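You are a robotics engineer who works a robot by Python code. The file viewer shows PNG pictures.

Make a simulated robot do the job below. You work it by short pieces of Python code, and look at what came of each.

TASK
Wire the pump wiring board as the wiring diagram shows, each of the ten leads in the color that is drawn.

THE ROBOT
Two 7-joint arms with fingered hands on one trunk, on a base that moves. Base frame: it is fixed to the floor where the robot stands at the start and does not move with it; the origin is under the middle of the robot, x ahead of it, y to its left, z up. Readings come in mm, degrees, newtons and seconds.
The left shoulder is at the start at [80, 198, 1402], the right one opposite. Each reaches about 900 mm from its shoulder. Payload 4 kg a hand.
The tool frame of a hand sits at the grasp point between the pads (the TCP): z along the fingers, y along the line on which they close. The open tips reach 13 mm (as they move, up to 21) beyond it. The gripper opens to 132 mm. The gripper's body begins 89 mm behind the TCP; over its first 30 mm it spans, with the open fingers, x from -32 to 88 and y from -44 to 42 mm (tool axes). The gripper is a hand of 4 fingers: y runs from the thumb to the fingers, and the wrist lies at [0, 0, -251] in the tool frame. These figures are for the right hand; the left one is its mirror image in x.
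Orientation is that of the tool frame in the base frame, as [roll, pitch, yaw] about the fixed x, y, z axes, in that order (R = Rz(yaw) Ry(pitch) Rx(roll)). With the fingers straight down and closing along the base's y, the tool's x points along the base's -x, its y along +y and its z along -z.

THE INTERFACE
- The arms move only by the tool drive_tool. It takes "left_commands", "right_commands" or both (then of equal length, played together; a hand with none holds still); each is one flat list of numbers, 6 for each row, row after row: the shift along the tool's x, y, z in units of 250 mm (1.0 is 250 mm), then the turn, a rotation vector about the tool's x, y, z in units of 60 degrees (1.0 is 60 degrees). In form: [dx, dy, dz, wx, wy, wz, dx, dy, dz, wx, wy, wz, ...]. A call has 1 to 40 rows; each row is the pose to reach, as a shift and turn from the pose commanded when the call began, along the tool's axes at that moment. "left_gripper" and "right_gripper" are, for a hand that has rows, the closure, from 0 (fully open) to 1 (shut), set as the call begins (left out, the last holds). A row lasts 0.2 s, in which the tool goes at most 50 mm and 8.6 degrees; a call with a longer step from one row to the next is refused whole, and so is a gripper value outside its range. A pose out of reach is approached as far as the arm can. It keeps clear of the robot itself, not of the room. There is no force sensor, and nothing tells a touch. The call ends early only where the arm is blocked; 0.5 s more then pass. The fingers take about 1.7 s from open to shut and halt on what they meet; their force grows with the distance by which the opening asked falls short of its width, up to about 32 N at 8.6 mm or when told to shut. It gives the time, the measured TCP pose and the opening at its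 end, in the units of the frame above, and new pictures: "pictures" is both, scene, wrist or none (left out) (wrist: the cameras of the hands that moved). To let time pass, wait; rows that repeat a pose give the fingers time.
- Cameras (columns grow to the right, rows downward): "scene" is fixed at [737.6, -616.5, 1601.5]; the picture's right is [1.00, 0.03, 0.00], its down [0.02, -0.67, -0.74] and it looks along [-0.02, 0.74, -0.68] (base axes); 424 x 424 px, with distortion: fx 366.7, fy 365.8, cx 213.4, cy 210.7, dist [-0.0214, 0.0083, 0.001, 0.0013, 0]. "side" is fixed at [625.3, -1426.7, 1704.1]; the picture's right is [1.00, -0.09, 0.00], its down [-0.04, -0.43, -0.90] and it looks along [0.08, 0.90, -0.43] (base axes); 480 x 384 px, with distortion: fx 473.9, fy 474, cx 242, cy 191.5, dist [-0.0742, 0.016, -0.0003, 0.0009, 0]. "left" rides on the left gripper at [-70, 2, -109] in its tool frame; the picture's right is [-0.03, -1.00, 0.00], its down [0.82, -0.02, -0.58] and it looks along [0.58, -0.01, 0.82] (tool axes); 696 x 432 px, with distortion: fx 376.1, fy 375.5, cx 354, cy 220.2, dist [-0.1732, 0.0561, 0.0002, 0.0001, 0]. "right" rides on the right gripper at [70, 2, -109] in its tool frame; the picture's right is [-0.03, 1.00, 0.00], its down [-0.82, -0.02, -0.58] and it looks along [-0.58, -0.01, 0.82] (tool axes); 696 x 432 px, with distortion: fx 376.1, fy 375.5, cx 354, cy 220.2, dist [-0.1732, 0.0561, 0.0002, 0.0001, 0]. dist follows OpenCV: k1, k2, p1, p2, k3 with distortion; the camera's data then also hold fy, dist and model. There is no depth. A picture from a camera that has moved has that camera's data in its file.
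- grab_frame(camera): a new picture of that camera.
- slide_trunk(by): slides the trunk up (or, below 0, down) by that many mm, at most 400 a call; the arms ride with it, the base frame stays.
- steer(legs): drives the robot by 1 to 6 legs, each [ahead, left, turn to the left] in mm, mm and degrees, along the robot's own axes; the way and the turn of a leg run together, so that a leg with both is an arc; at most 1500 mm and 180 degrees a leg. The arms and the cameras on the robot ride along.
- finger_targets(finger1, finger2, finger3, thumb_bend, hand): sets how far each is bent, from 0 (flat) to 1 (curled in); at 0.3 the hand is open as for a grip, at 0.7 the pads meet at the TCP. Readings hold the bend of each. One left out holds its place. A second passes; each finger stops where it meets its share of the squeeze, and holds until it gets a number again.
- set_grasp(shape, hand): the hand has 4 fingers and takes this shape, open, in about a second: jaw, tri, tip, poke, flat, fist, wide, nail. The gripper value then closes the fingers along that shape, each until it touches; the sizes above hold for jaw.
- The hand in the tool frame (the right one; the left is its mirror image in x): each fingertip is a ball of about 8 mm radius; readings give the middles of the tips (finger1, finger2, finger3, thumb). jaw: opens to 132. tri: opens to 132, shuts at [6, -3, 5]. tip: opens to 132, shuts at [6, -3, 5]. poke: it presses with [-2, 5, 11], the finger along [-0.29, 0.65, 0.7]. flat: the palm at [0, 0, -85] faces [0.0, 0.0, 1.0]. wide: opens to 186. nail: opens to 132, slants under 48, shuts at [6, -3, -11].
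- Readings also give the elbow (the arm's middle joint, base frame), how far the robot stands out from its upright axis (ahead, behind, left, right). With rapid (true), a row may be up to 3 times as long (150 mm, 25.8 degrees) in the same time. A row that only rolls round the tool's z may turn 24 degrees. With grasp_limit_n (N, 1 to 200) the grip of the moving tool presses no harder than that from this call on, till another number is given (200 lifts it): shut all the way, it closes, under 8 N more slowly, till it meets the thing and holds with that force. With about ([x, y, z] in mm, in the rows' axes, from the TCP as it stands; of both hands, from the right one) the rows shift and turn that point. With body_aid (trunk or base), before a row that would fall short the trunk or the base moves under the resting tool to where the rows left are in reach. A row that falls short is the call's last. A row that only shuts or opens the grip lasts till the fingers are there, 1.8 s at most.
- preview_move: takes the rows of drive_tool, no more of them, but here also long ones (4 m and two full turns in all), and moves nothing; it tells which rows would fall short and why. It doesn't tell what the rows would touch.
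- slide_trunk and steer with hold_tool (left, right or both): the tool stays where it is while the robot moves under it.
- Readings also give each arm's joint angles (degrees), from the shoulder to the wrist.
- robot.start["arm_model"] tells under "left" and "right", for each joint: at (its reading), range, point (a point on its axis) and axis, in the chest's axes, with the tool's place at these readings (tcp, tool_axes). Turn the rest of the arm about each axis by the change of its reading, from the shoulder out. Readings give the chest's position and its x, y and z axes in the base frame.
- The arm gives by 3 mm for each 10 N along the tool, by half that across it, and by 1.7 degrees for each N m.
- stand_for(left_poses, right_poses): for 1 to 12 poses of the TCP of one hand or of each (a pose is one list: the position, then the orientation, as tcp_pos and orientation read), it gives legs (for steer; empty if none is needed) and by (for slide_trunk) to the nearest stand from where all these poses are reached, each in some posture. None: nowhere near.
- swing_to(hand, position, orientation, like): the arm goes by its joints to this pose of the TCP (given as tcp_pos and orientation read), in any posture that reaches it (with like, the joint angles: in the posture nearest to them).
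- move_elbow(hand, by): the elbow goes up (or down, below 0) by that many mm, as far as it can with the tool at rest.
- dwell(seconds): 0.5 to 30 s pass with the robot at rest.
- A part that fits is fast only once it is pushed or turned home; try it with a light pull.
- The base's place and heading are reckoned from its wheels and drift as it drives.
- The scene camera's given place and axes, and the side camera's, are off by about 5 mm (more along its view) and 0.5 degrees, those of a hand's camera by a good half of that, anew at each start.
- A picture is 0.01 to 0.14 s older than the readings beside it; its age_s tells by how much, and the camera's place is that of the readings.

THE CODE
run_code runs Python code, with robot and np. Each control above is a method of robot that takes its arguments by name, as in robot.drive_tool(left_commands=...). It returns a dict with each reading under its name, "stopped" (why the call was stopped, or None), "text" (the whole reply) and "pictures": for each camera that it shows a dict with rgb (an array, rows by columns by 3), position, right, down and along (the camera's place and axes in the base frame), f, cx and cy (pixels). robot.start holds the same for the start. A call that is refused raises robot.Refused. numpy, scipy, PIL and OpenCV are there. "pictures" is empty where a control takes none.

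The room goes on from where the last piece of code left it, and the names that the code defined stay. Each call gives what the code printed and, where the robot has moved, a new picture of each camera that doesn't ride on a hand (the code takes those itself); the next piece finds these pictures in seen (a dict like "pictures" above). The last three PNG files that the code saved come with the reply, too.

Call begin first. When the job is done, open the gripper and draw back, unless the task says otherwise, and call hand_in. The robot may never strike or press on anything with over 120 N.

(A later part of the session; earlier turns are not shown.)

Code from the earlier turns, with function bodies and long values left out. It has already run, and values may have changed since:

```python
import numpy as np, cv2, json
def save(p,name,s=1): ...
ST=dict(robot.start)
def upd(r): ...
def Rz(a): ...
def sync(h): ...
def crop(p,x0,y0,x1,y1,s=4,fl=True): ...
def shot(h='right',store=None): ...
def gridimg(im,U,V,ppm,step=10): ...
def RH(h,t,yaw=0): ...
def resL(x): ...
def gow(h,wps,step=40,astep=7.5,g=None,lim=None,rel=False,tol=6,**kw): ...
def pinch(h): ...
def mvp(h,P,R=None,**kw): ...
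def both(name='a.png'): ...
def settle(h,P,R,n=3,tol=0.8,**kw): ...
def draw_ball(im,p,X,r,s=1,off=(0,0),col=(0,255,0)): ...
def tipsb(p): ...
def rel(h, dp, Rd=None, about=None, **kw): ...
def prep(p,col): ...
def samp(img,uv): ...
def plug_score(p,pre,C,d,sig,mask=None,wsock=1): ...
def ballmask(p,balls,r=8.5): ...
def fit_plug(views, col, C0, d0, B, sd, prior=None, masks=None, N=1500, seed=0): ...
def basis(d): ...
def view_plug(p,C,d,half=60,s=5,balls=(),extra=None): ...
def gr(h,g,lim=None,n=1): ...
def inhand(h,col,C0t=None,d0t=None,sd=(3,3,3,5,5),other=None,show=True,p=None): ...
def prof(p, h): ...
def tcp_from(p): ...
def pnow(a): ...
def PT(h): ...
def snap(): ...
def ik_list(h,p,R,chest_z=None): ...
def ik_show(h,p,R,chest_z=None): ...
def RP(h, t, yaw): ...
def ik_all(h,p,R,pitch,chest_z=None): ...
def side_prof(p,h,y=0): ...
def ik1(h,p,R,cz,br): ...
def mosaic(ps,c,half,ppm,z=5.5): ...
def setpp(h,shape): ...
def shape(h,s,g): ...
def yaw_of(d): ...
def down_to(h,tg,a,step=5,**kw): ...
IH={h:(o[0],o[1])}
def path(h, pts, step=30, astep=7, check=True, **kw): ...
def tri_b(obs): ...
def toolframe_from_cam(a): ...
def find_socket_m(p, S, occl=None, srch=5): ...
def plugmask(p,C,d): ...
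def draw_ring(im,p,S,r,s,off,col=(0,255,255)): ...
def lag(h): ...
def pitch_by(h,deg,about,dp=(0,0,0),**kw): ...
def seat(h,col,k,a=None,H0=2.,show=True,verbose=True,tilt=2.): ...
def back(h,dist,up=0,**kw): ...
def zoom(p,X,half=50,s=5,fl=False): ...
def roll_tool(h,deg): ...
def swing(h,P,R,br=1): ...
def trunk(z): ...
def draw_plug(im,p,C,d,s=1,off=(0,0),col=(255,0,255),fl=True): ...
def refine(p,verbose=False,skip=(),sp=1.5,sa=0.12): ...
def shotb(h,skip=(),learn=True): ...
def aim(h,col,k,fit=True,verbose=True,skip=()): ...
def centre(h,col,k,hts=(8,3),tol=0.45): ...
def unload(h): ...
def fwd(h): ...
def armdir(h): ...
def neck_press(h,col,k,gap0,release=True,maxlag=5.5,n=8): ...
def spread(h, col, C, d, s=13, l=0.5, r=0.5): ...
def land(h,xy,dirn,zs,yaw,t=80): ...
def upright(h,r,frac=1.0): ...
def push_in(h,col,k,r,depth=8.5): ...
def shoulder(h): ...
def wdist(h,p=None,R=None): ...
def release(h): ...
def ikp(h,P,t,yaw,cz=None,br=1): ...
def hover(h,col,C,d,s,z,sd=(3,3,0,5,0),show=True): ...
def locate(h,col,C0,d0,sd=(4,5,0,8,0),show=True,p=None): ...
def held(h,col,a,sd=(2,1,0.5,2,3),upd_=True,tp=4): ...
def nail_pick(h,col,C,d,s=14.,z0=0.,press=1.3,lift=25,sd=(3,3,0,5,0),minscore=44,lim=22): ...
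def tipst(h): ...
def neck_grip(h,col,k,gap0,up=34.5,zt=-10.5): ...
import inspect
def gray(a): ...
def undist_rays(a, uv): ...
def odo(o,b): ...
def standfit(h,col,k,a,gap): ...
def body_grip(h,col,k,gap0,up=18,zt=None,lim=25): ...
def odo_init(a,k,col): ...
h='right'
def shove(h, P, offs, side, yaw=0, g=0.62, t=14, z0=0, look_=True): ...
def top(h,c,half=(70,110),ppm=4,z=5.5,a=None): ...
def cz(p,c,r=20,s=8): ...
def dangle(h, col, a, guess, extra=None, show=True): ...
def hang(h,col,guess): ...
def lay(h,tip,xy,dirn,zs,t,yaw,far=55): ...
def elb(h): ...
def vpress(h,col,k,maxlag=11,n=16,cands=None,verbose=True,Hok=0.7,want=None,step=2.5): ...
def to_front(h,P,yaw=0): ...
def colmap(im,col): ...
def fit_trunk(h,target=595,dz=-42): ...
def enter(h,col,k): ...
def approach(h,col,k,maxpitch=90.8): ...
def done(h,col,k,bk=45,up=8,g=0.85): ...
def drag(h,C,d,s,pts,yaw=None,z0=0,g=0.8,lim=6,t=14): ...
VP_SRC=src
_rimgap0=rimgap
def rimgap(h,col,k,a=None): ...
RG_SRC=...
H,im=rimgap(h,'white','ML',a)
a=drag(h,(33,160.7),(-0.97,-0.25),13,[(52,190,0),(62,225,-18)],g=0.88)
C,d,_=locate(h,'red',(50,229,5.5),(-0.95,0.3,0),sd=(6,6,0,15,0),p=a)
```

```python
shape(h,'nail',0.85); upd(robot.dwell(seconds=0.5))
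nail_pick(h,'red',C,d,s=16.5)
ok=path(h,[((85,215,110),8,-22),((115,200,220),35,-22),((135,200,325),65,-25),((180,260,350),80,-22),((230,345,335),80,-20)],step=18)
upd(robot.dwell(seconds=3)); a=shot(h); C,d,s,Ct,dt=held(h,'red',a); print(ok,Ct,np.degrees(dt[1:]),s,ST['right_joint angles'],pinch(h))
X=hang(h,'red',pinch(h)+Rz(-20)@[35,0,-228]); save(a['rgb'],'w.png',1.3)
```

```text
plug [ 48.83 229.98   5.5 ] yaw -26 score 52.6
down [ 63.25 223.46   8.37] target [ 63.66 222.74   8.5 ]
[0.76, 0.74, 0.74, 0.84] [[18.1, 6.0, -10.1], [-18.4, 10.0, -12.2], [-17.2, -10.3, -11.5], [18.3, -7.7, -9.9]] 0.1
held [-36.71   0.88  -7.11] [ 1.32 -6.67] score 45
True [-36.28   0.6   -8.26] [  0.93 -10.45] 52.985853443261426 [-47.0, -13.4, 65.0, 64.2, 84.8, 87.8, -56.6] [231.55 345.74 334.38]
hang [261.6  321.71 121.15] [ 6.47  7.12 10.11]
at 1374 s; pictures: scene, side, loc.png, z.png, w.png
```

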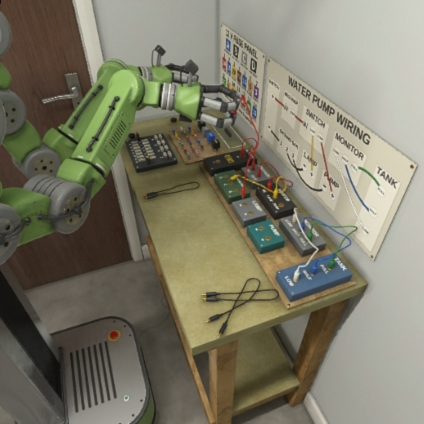

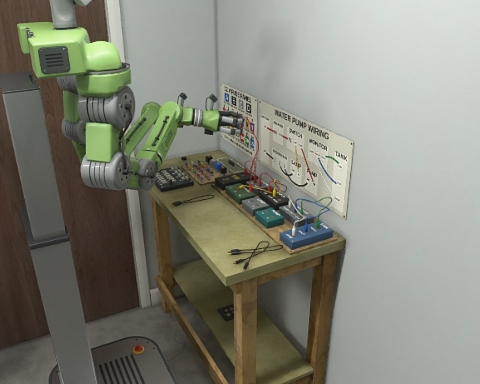

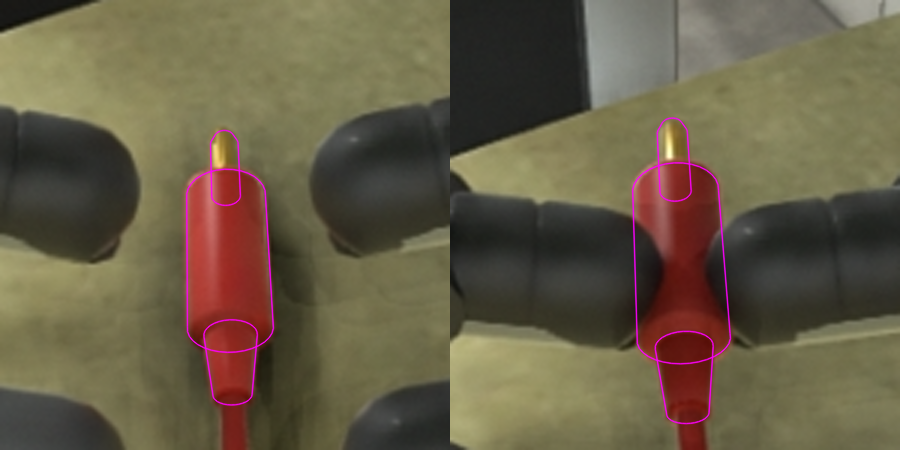

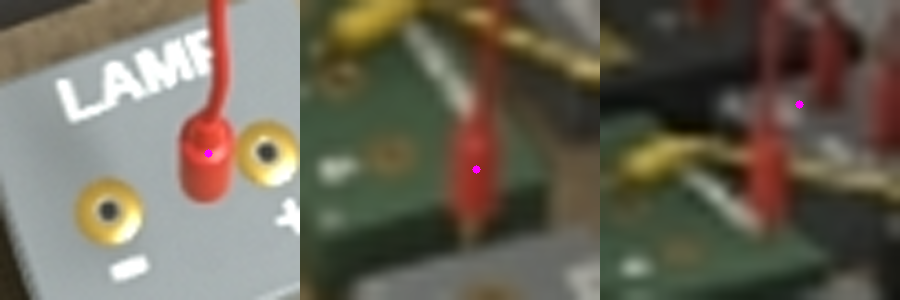

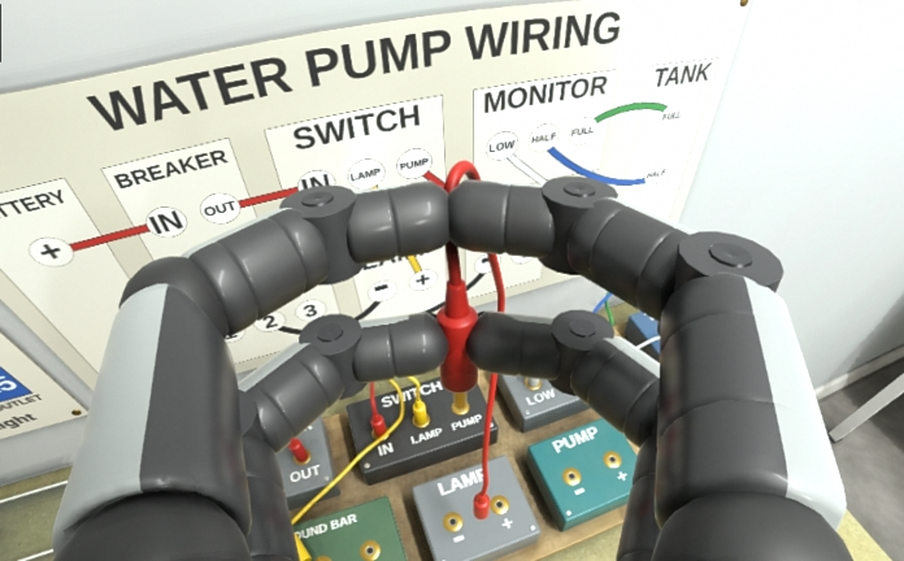

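```python
lay(h,np.array([259,319,85.]),(265,352),(0.45,-0.89),39.8,80,-20); print(pinch(h))
ok=path(h,[((235,265,170),85,-15),((240,205,125),90,-10)],step=10); a=shot(h)
ok=ok and path(h,[((267,195,100),90,-5)],step=8); fit_trunk(h); b=shot(h); print(ok)
save(np.hstack([a['rgb'],b['rgb']]),'w.png')
```

```text
[262.87 328.63 225.58]
chest 1418.1 wd 546 [-16.6, -12.2, 21.8, 63.1, 44.0, 31.0, 33.1] [-244.39  139.59  243.2 ]
True
at 1389 s; pictures: scene, side, land.png, w.png
```

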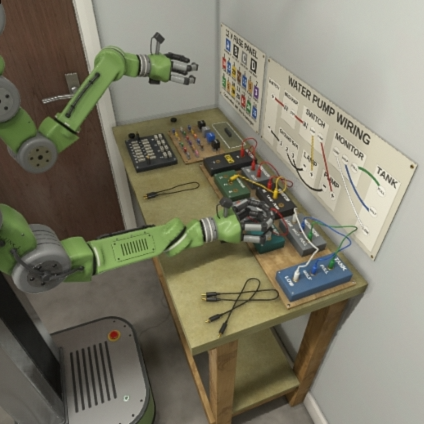

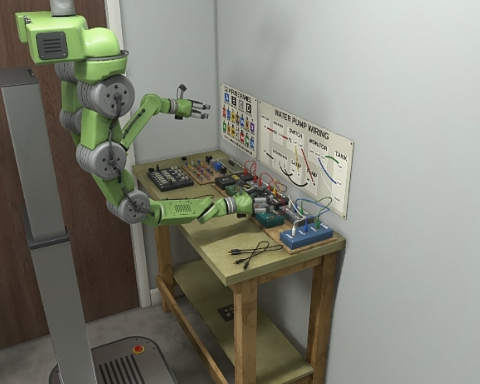

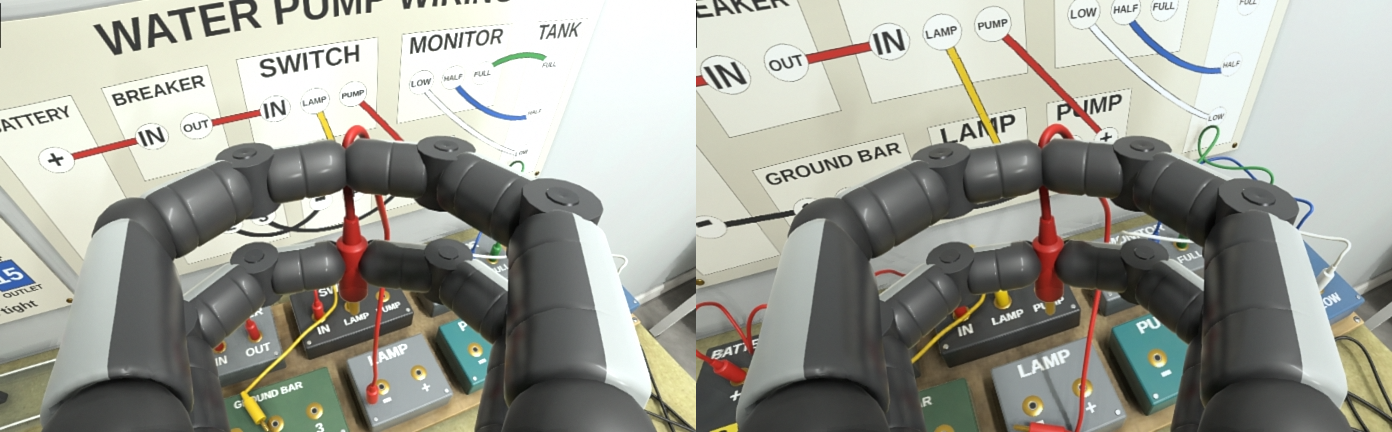

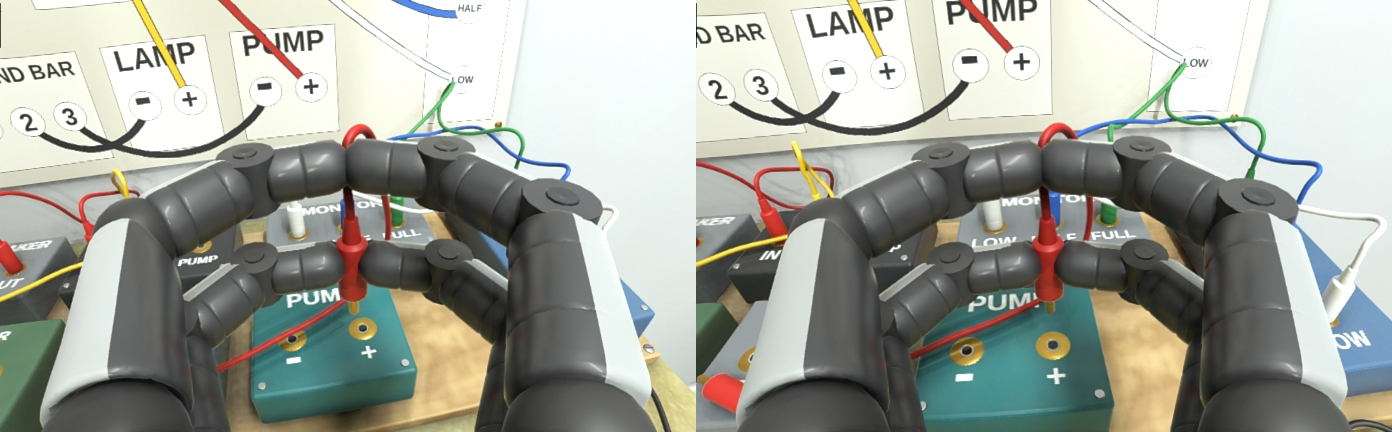

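```python
IH[h]=(np.array([-36.4,0.6,-7.0]),np.array([-1,0.02,-0.11])/np.linalg.norm([1,0.02,.11]))
r=approach(h,'red','P+',maxpitch=90.8); H=enter(h,'red','P+')
```

```text
Ct [-36.2    0.32  -6.69] tilt [-4.41  0.56] sc 48 | n 3 [ 0.43  1.21 -0.5 ] off [-0.02 -0.37] err 0.018 | tip-sock [-1.3  -0.37 17.64]
Ct [-36.2    0.32  -6.69] tilt [-4.51  0.56] sc 0 | n 3 [0.68 0.11 0.77] off [-0.05 -0.26] err 0.018 | tip-sock [1.52 0.37 7.33]
elbow [-226.32  143.    241.9 ] wd 571 pitch 91.0
Ct [-36.2    0.32  -6.69] tilt [-4.51  0.56] sc 0 | n 1 [0.43 0.32 0.41] off [ 1.49 -0.95] err 0.012 | tip-sock [-0.99 -0.54  2.56]
lag [-1.2   1.86  3.55] tip-sock [ 0.57  0.01 -2.77] [-0.43  0.19 -4.23] H 8.2
after entry [-0.43  0.19 -4.23]
at 1395 s; pictures: scene, side, w.png, aim.png, push.png
```

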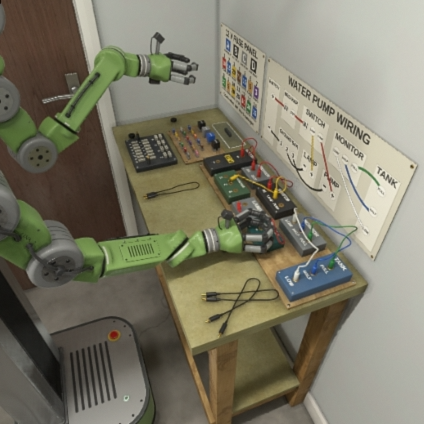

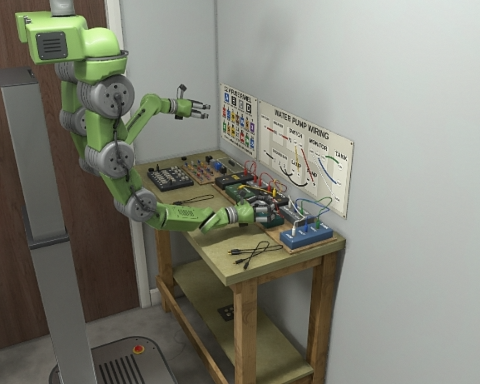

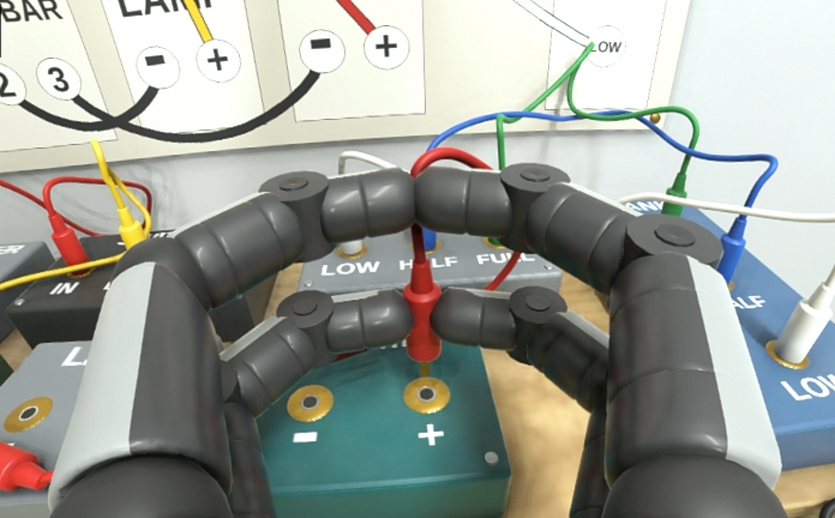

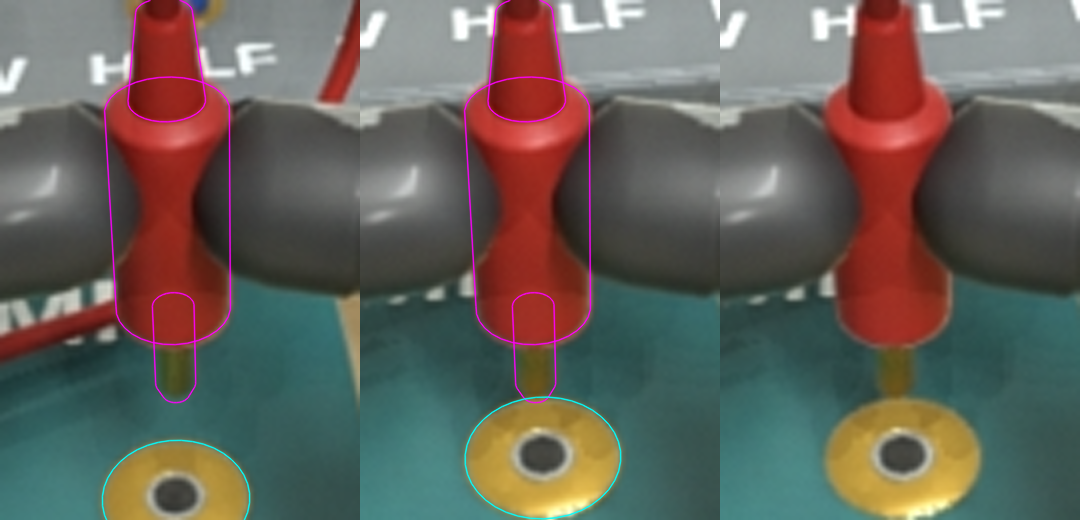

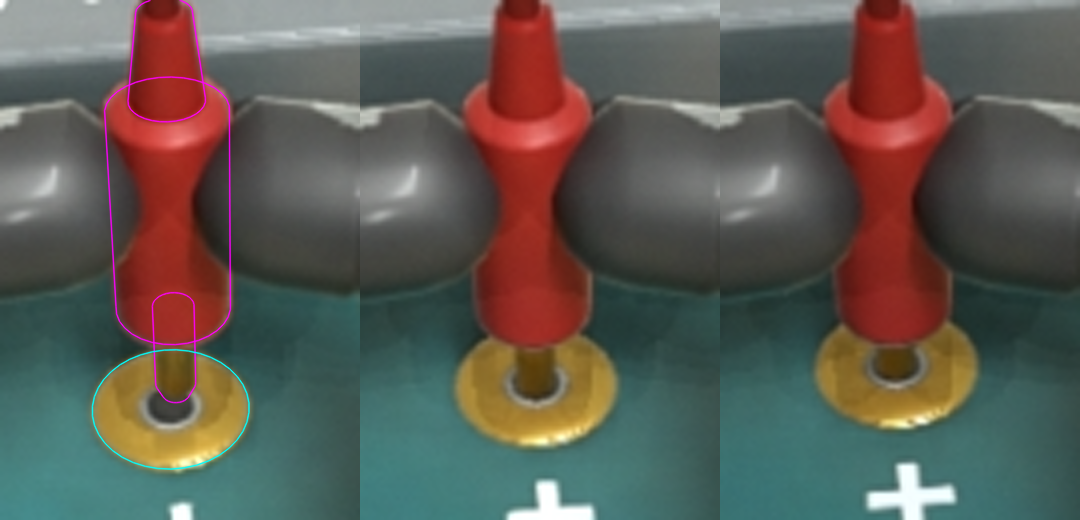

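```python
VP_SRC=VP_SRC.replace("if stuck and load>maxlag-1.5 and good==0: j+=1","if stuck and load>maxlag-1.5 and good==0:\n            j+=1\n            if -x[2]>H0-0.6 and j>=3 and H<2: break")
exec(VP_SRC)
H=vpress(h,'red','P+',Hok=0.9)
if H<1.0:
    a=done(h,'red','P+',bk=35,up=12,g=0.8)
    ok=path(h,[((228,215,150),88,-8),((230,270,175),60,-20),((268,315,135),5,-65)],step=20); print(ok,ST['right_joint angles'],wdist(h))
    a=shotb(h); top(h,(290,310),(70,110),4,45.3,a);
```

```text
stand gap 8.5 lean [ 0.77 -0.17] sc 49 H0 8.2
down/load: 2.0/0.5(-0.1,0.0)H7.0 2.7/2.3(-0.3,0.2)H6.2 4.3/3.2(-0.5,-0.0)H5.1 5.5/4.5(-0.6,0.4)H4.0 8.9/3.6(-0.2,0.2)H0.7 9.7/5.3(-0.1,0.0)H0.4 9.7/7.8(-0.2,0.1)H0.3 (27, 11)
P+ after release H 0.2, from afar 0.3
True [-19.7, 32.8, 37.8, 21.1, 138.6, 111.4, -42.2] 601.171512046561
at 1410 s; pictures: scene, side, press.png, g.png, top.png
```

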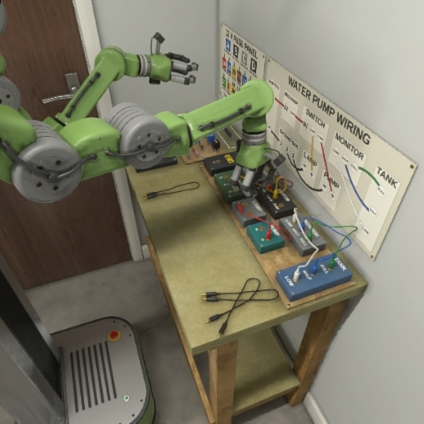

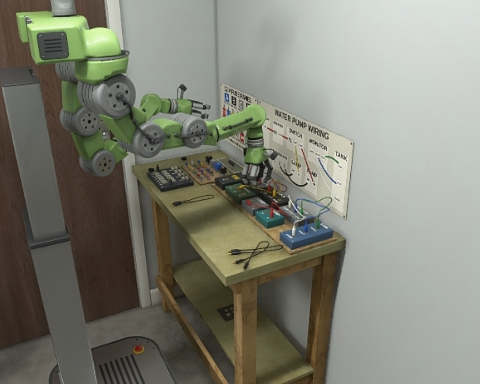

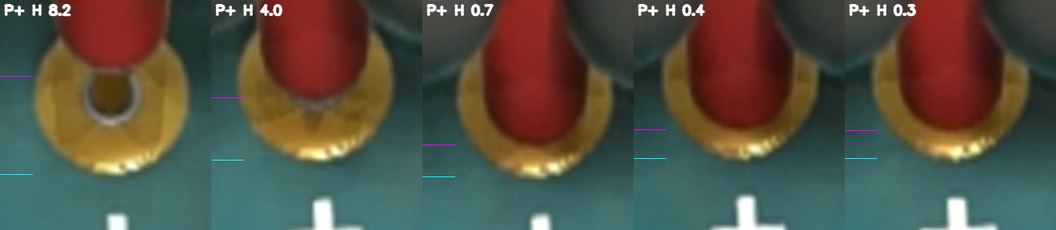

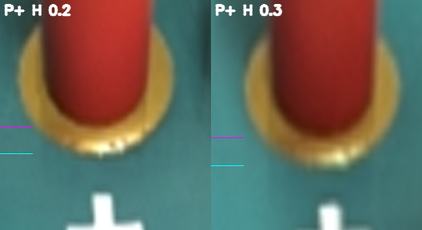

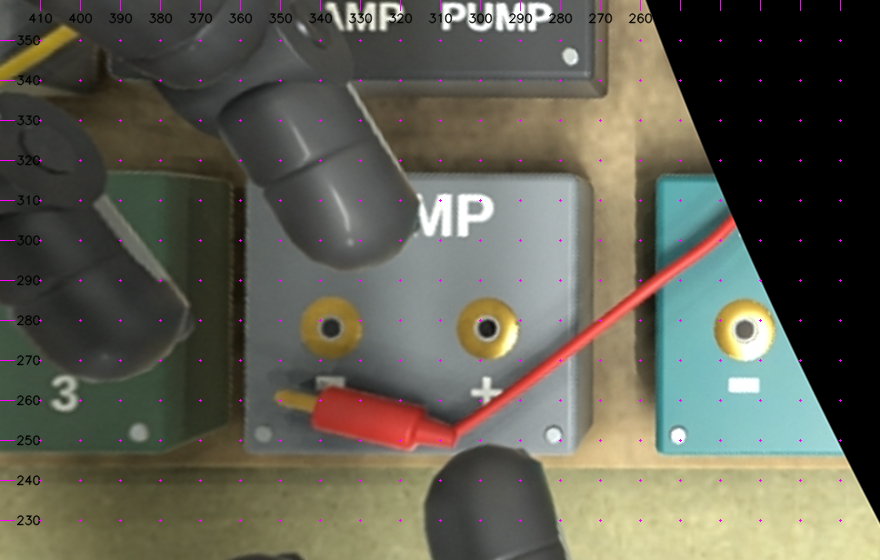

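```python
path(h,[((258,325,110),10,-98)],step=20)
a=drag(h,(258.5,340),(0.22,0.975),12,[(262,331,-85),(269,334,-62)],z0=39.8,g=0.84)
C,d,_=locate(h,'red',(263,345,45.3),(-0.47,0.88,0),sd=(6,6,0,15,0),p=a); top(h,(290,310),(70,110),4,45.3,a);
```

```text
plug [262.46 342.16  45.3 ] yaw -64 score 59.7
at 1426 s; pictures: scene, side, drag.png, loc.png, top.png
```

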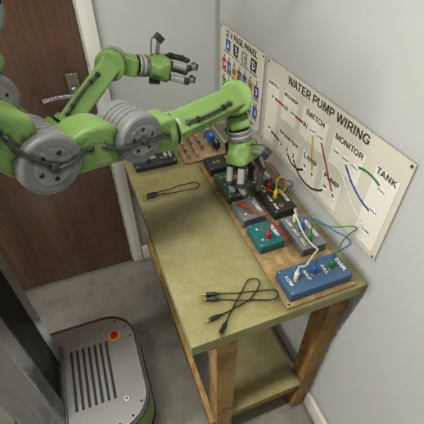

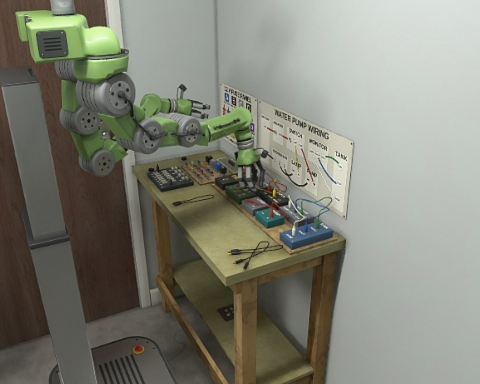

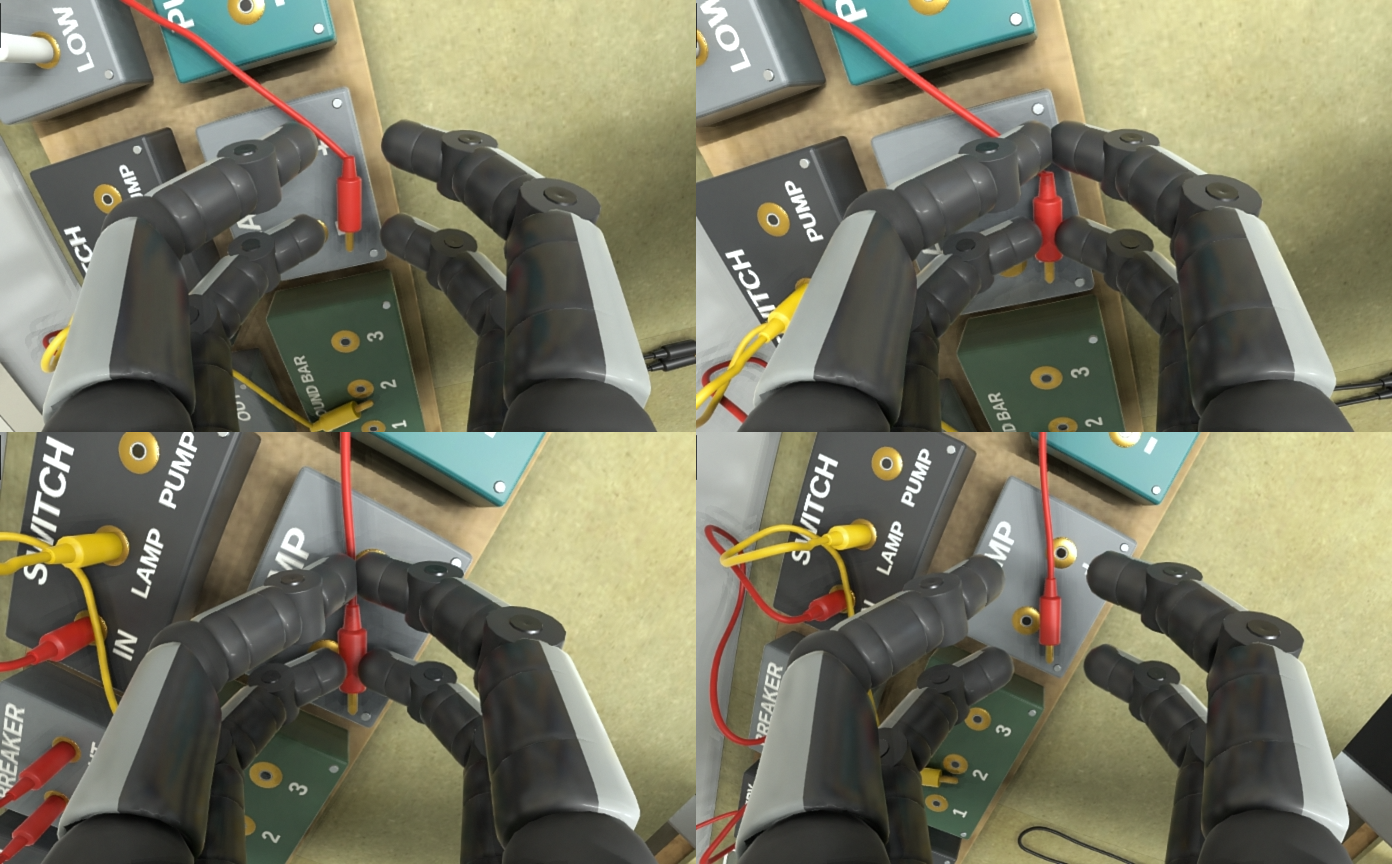

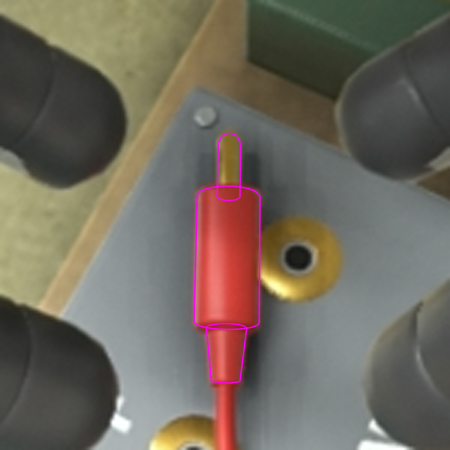

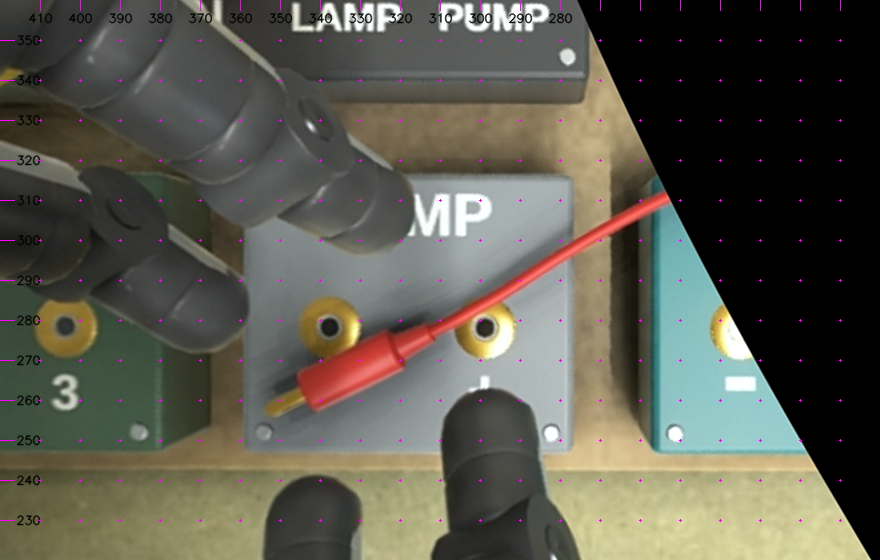

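```python
shape(h,'nail',0.86); upd(robot.dwell(seconds=0.5))
nail_pick(h,'red',C,d,s=16,z0=39.8,press=0.8)
ok=path(h,[((272,315,110),10,-50),((275,305,135),55,-28),((285,295,130),86,-8)],step=15); print(ok,ST['right_joint angles'])
upd(robot.slide_trunk(by=-75.,hold_tool=h)); sync('left'); sync('right'); a=shot(h)
ok=ok and path(h,[((320,284,110),90,10),((361,293,97),90,16)],step=8); fit_trunk(h,dz=-40)
r=aim(h,'red','SP'); save(np.vstack([a['rgb'],r['a']['rgb']]),'w.png',1.3)
```

```text
plug [260.26 342.63  45.3 ] yaw -64 score 54.2
plug [261.82 342.55  45.3 ] yaw -64 score 52.9
down [268.82 327.01  49.93] target [268.82 328.17  48.8 ]
[0.75, 0.74, 0.73, 0.84] [[17.8, 5.3, -9.9], [-18.2, 10.1, -11.0], [-18.4, -10.8, -11.1], [17.3, -6.2, -10.3]] 0.0
held [-33.27   0.17  -5.46] [-0.18 -1.97] score 47
True [-32.4, -5.7, 28.9, 55.2, 70.1, 46.6, 1.2]
chest 1348.7 wd 564 [-14.1, -1.7, 36.5, 42.8, -16.5, 15.1, 98.7] [-152.41  159.21  215.4 ]
Ct [-31.79  -0.23  -5.1 ] tilt [-0.73 -0.01] sc 50 | n 1 [0.62 0.27 0.51] off [ 0.75 -0.46] err 0.024 | tip-sock [-7.51 -1.28 29.8 ]
at 1447 s; pictures: scene, side, loc.png, w.png
```

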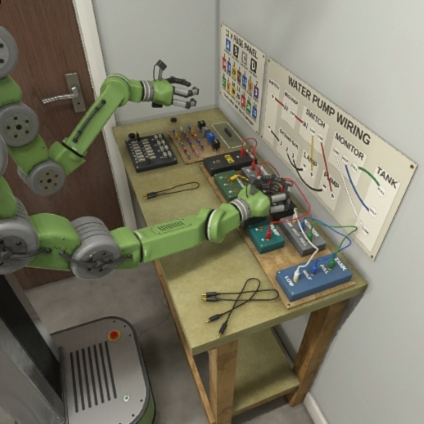

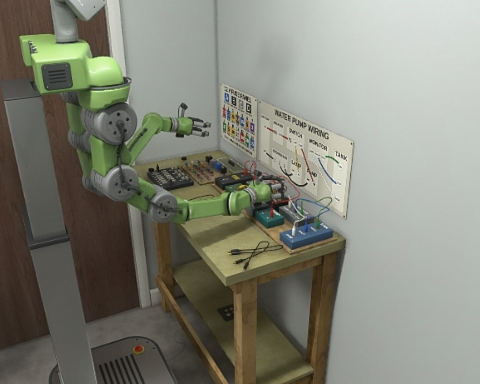

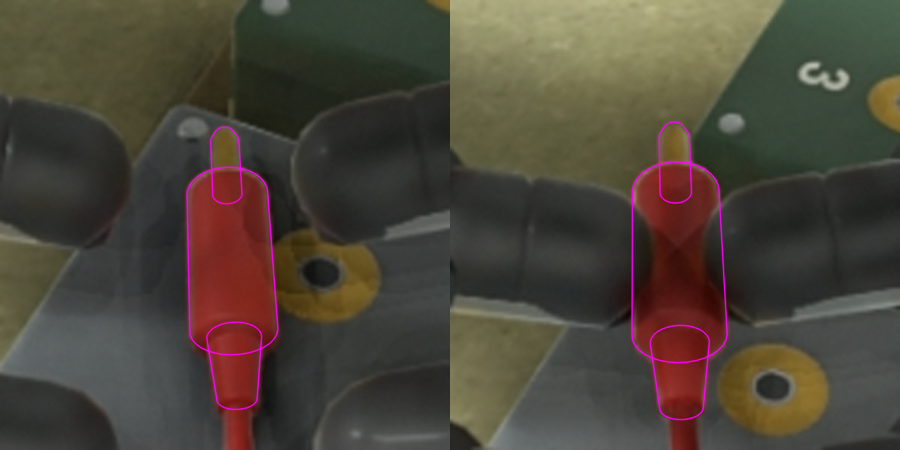

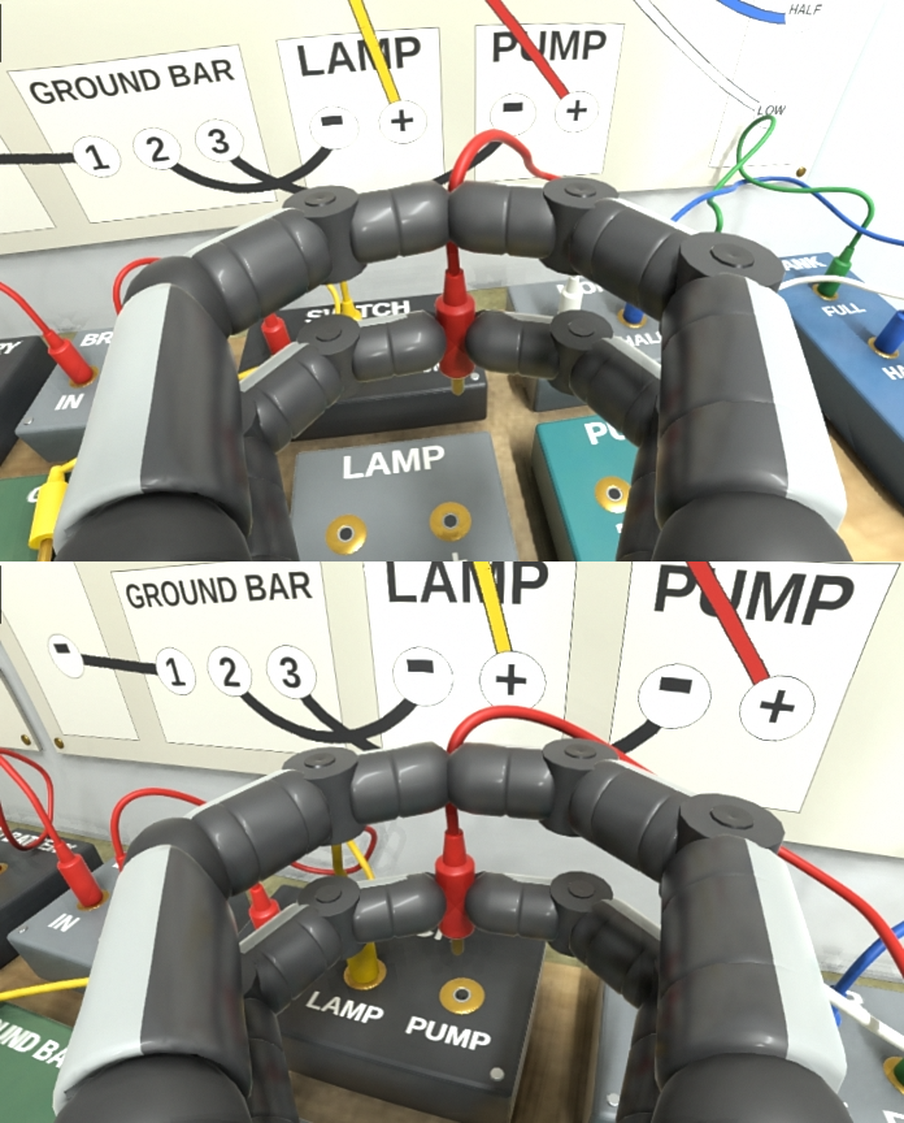

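```python
r=approach(h,'red','SP',maxpitch=88.3); H=enter(h,'red','SP')
```

```text
Ct [-31.89  -0.24  -5.16] tilt [-2.84 -0.83] sc 52 | n 1 [0.62 0.27 0.51] off [ 0.98 -2.65] err 0.019 | tip-sock [ 0.54 -0.47 17.42]
Ct [-31.89  -0.24  -5.16] tilt [-2.74 -0.9 ] sc 0 | n 0 [0.62 0.27 0.51] off [ 1.66 -0.49] err 0.033 | tip-sock [-0.53  0.45  8.46]
elbow [-137.27  160.06  216.8 ] wd 579 pitch 88.2
Ct [-31.89  -0.24  -5.16] tilt [-2.78 -0.89] sc 0 | n 0 [0.62 0.27 0.51] off [ 1.28 -0.98] err 0.034 | tip-sock [0.58 0.4  2.39]
lag [2.32 1.84 2.38] tip-sock [-0.61 -0.22  2.66] [-1.06 -0.46 -2.39] H 4.3
after entry [-1.05 -0.46 -2.39]
at 1454 s; pictures: scene, side, w.png, aim.png, push.png
```

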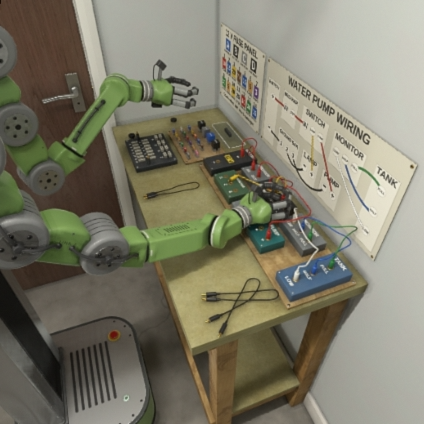

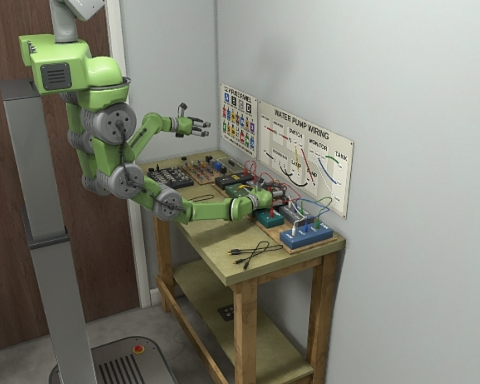

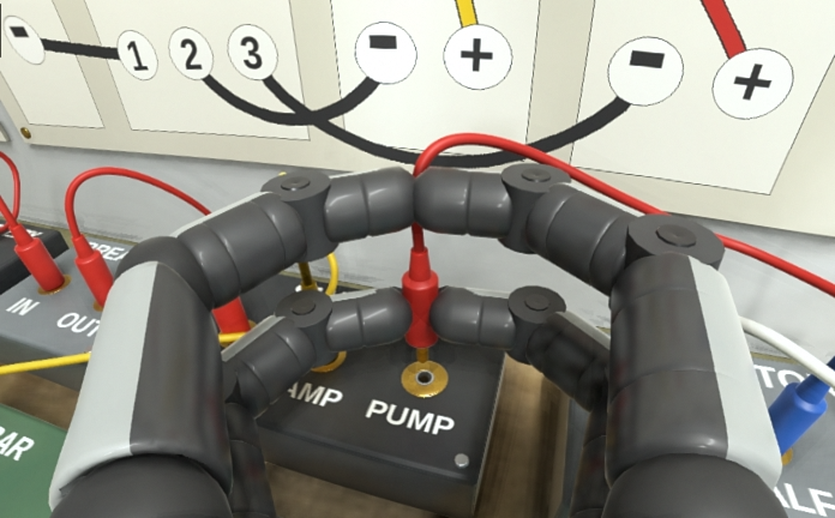

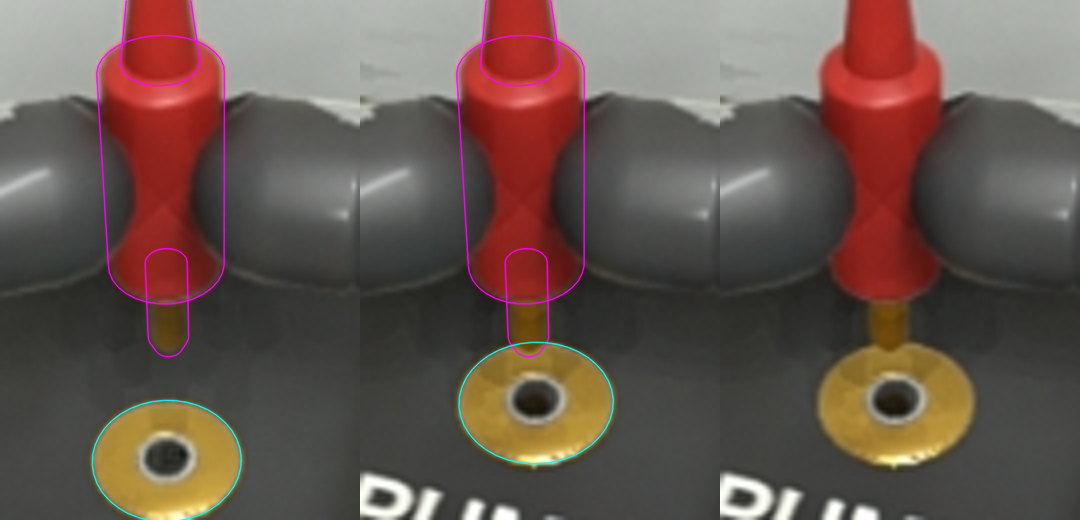

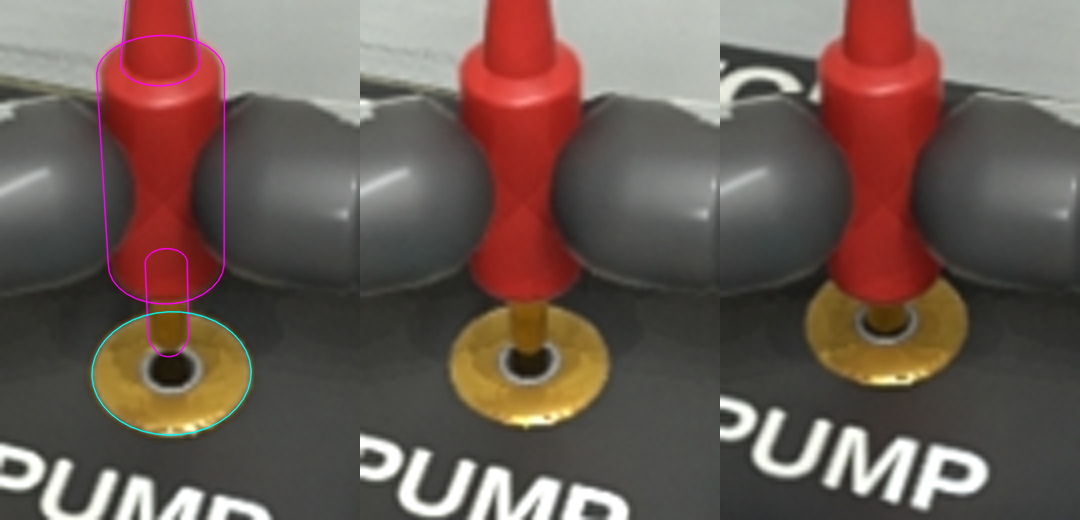

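```python
VP_SRC=VP_SRC.replace("C,d,s,S=standfit(h,col,k,a0,np.clip(H0,1,9));","C,d,s,S=standfit(h,col,k,a0,g0 or np.clip(H0,1,9)); H0=max(H0,C[2]-41.3) if g0 else H0;").replace("want=None,step=2.5","want=None,step=2.5,g0=None")
exec(VP_SRC)
H=vpress(h,'red','SP',Hok=0.9,g0=8.5)
```

```text
stand gap 9.2 lean [ 0.95 -0.14] sc 50 H0 8.5
down/load: 0.2/2.3(-0.0,0.1)H8.5 0.9/4.1(-0.3,0.2)H7.8 1.5/6.0(-0.5,0.2)H6.9 3.3/6.7(-1.0,0.2)H5.3 7.5/5.0(-1.3,0.2)H1.2 7.6/7.4(-1.3,0.1)H1.2 7.7/9.8(-1.1,0.1)H1.2 8.0/10.8(-1.1,0.2)H1.2 8.2/10.8(-1.0,0.2)H1.4 (51, 30)
at 1462 s; pictures: scene, side, w.png, press.png
```

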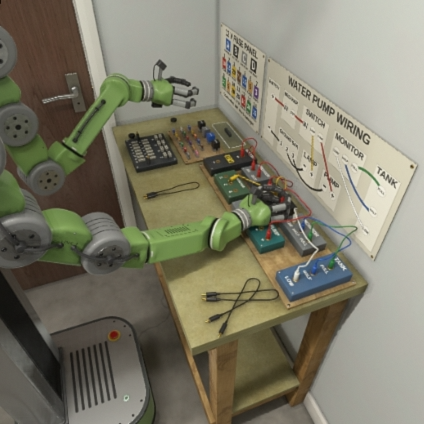

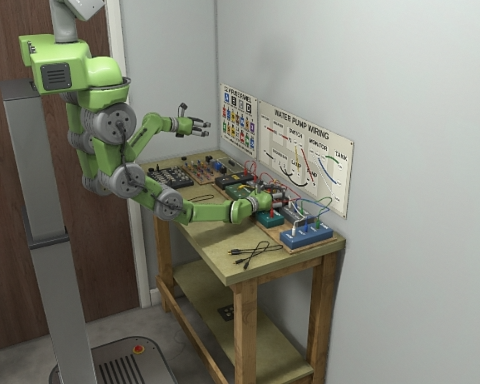

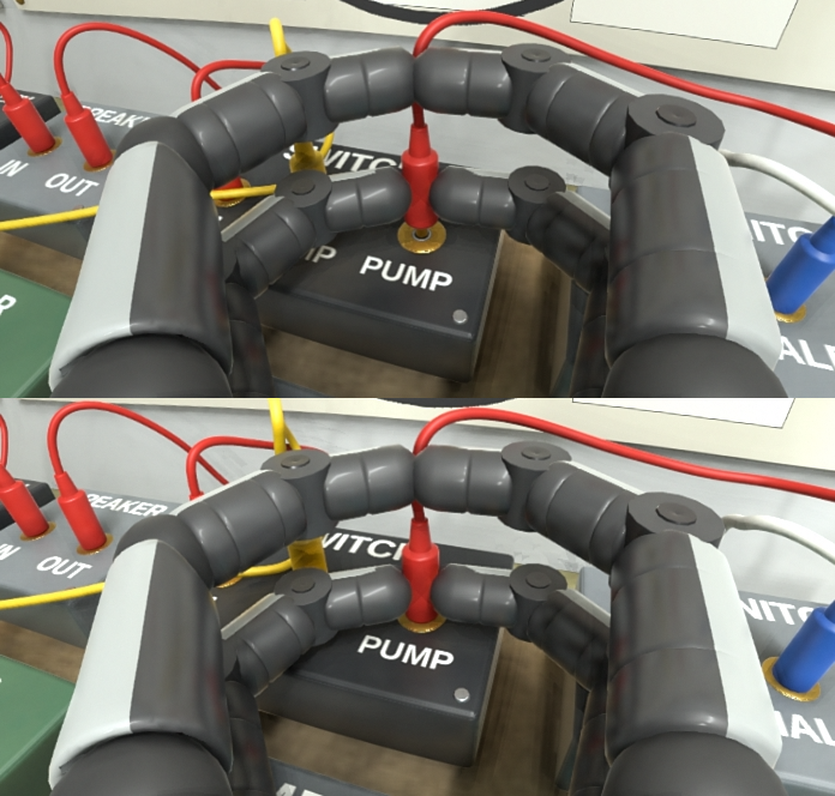

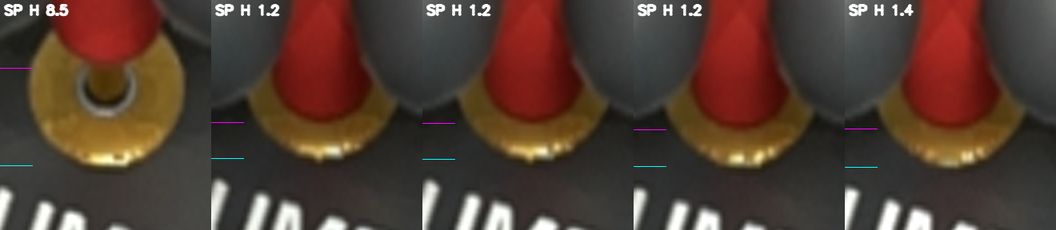

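```python
gr(h,0.85,lim=200); upd(robot.dwell(seconds=0.5)); print(rimgap(h,'red','SP')[0])
g=body_grip(h,'red','SP',1.5,up=19)
H=vpress(h,'red','SP',maxlag=11,n=8,cands=[(0,0),(0.7,0),(-0.7,0),(0,0.7),(0,-0.7)],Hok=0.6)
```

```text
0.5645848955326569
gap 2.1 sc 54 d [-0.    0.01] corr [-0.54 -1.36  0.18]
gap 2.1 sc 53 d [0.01 0.01] corr [-0.72  0.38  0.68]
stand gap 2.4 lean [-0.07 -0.12] sc 48 H0 1.1
down/load: -0.0/2.5(-0.2,-0.2)H1.2 0.0/5.0(-0.1,-0.2)H1.0 0.0/7.5(0.1,-0.2)H1.1 0.4/9.6(0.2,-0.1)H1.1 0.5/10.9(0.3,-0.2)H1.1 0.5/11.0(0.2,-0.2)H1.1 (62, 34)
at 1474 s; pictures: scene, side, w.png, press.png
```

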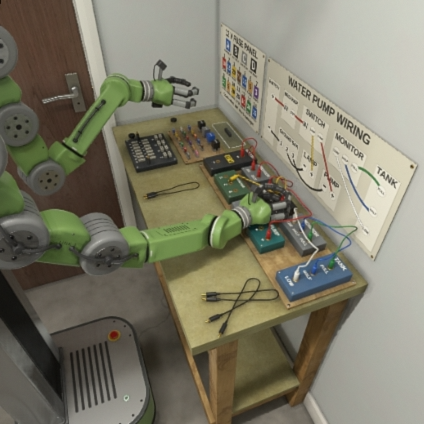

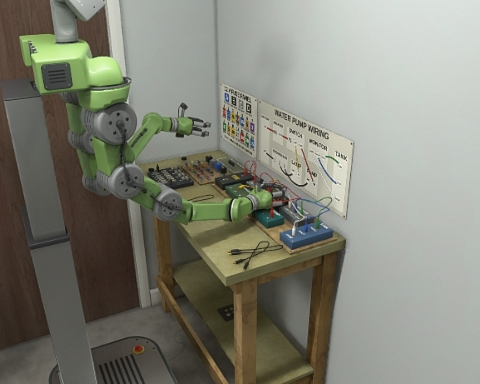

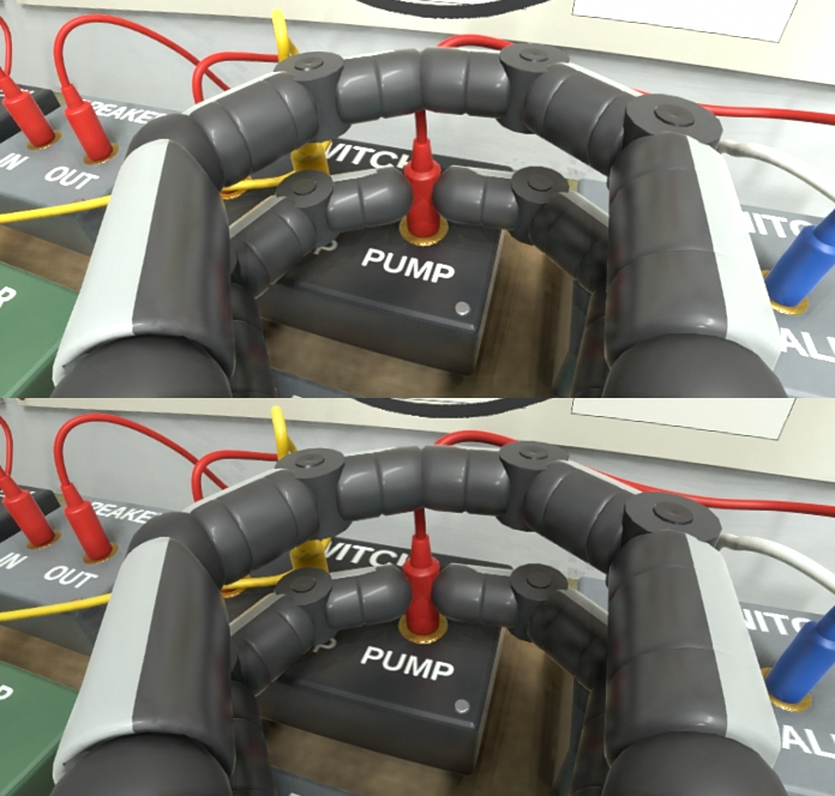

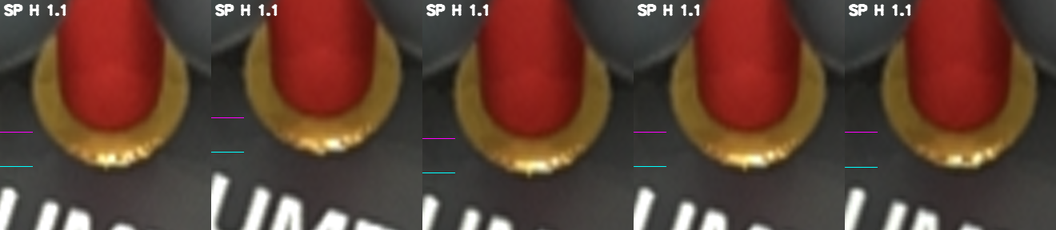

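```python
a=done(h,'red','SP',bk=45,up=8)
ims=[]; fr=[]
for v,k,col in [(297,'SP','red'),(335,'SL','yellow'),(373,'SI','red')]:
    path(h,[((322,v,86),90,5)],step=12); a=shotb(h); H,im=rimgap(h,col,k,a); ims.append(im); C,d,s,S=standfit(h,col,k,a,1); print(k,'H %.2f gap %.2f'%(H,C[2]-40),d[:2],s)
    fr.append(crop(a,325,200,385,300,6,False))
    if k=='SL': save(a['rgb'],'w.png',2)
save(np.hstack(ims),'g.png',1.5); save(np.hstack(fr),'z.png')
```

```text
SP after release H 0.8, from afar 0.7
SP H 1.01 gap 3.09 [0.05 0.  ] 51.10247409361869
SL H 1.65 gap 3.66 [0.06 0.01] 51.20540180619932
SI H 4.87 gap 3.98 [0.06 0.01] 50.05513353997387
at 1481 s; pictures: scene, side, w.png, g.png, z.png
```

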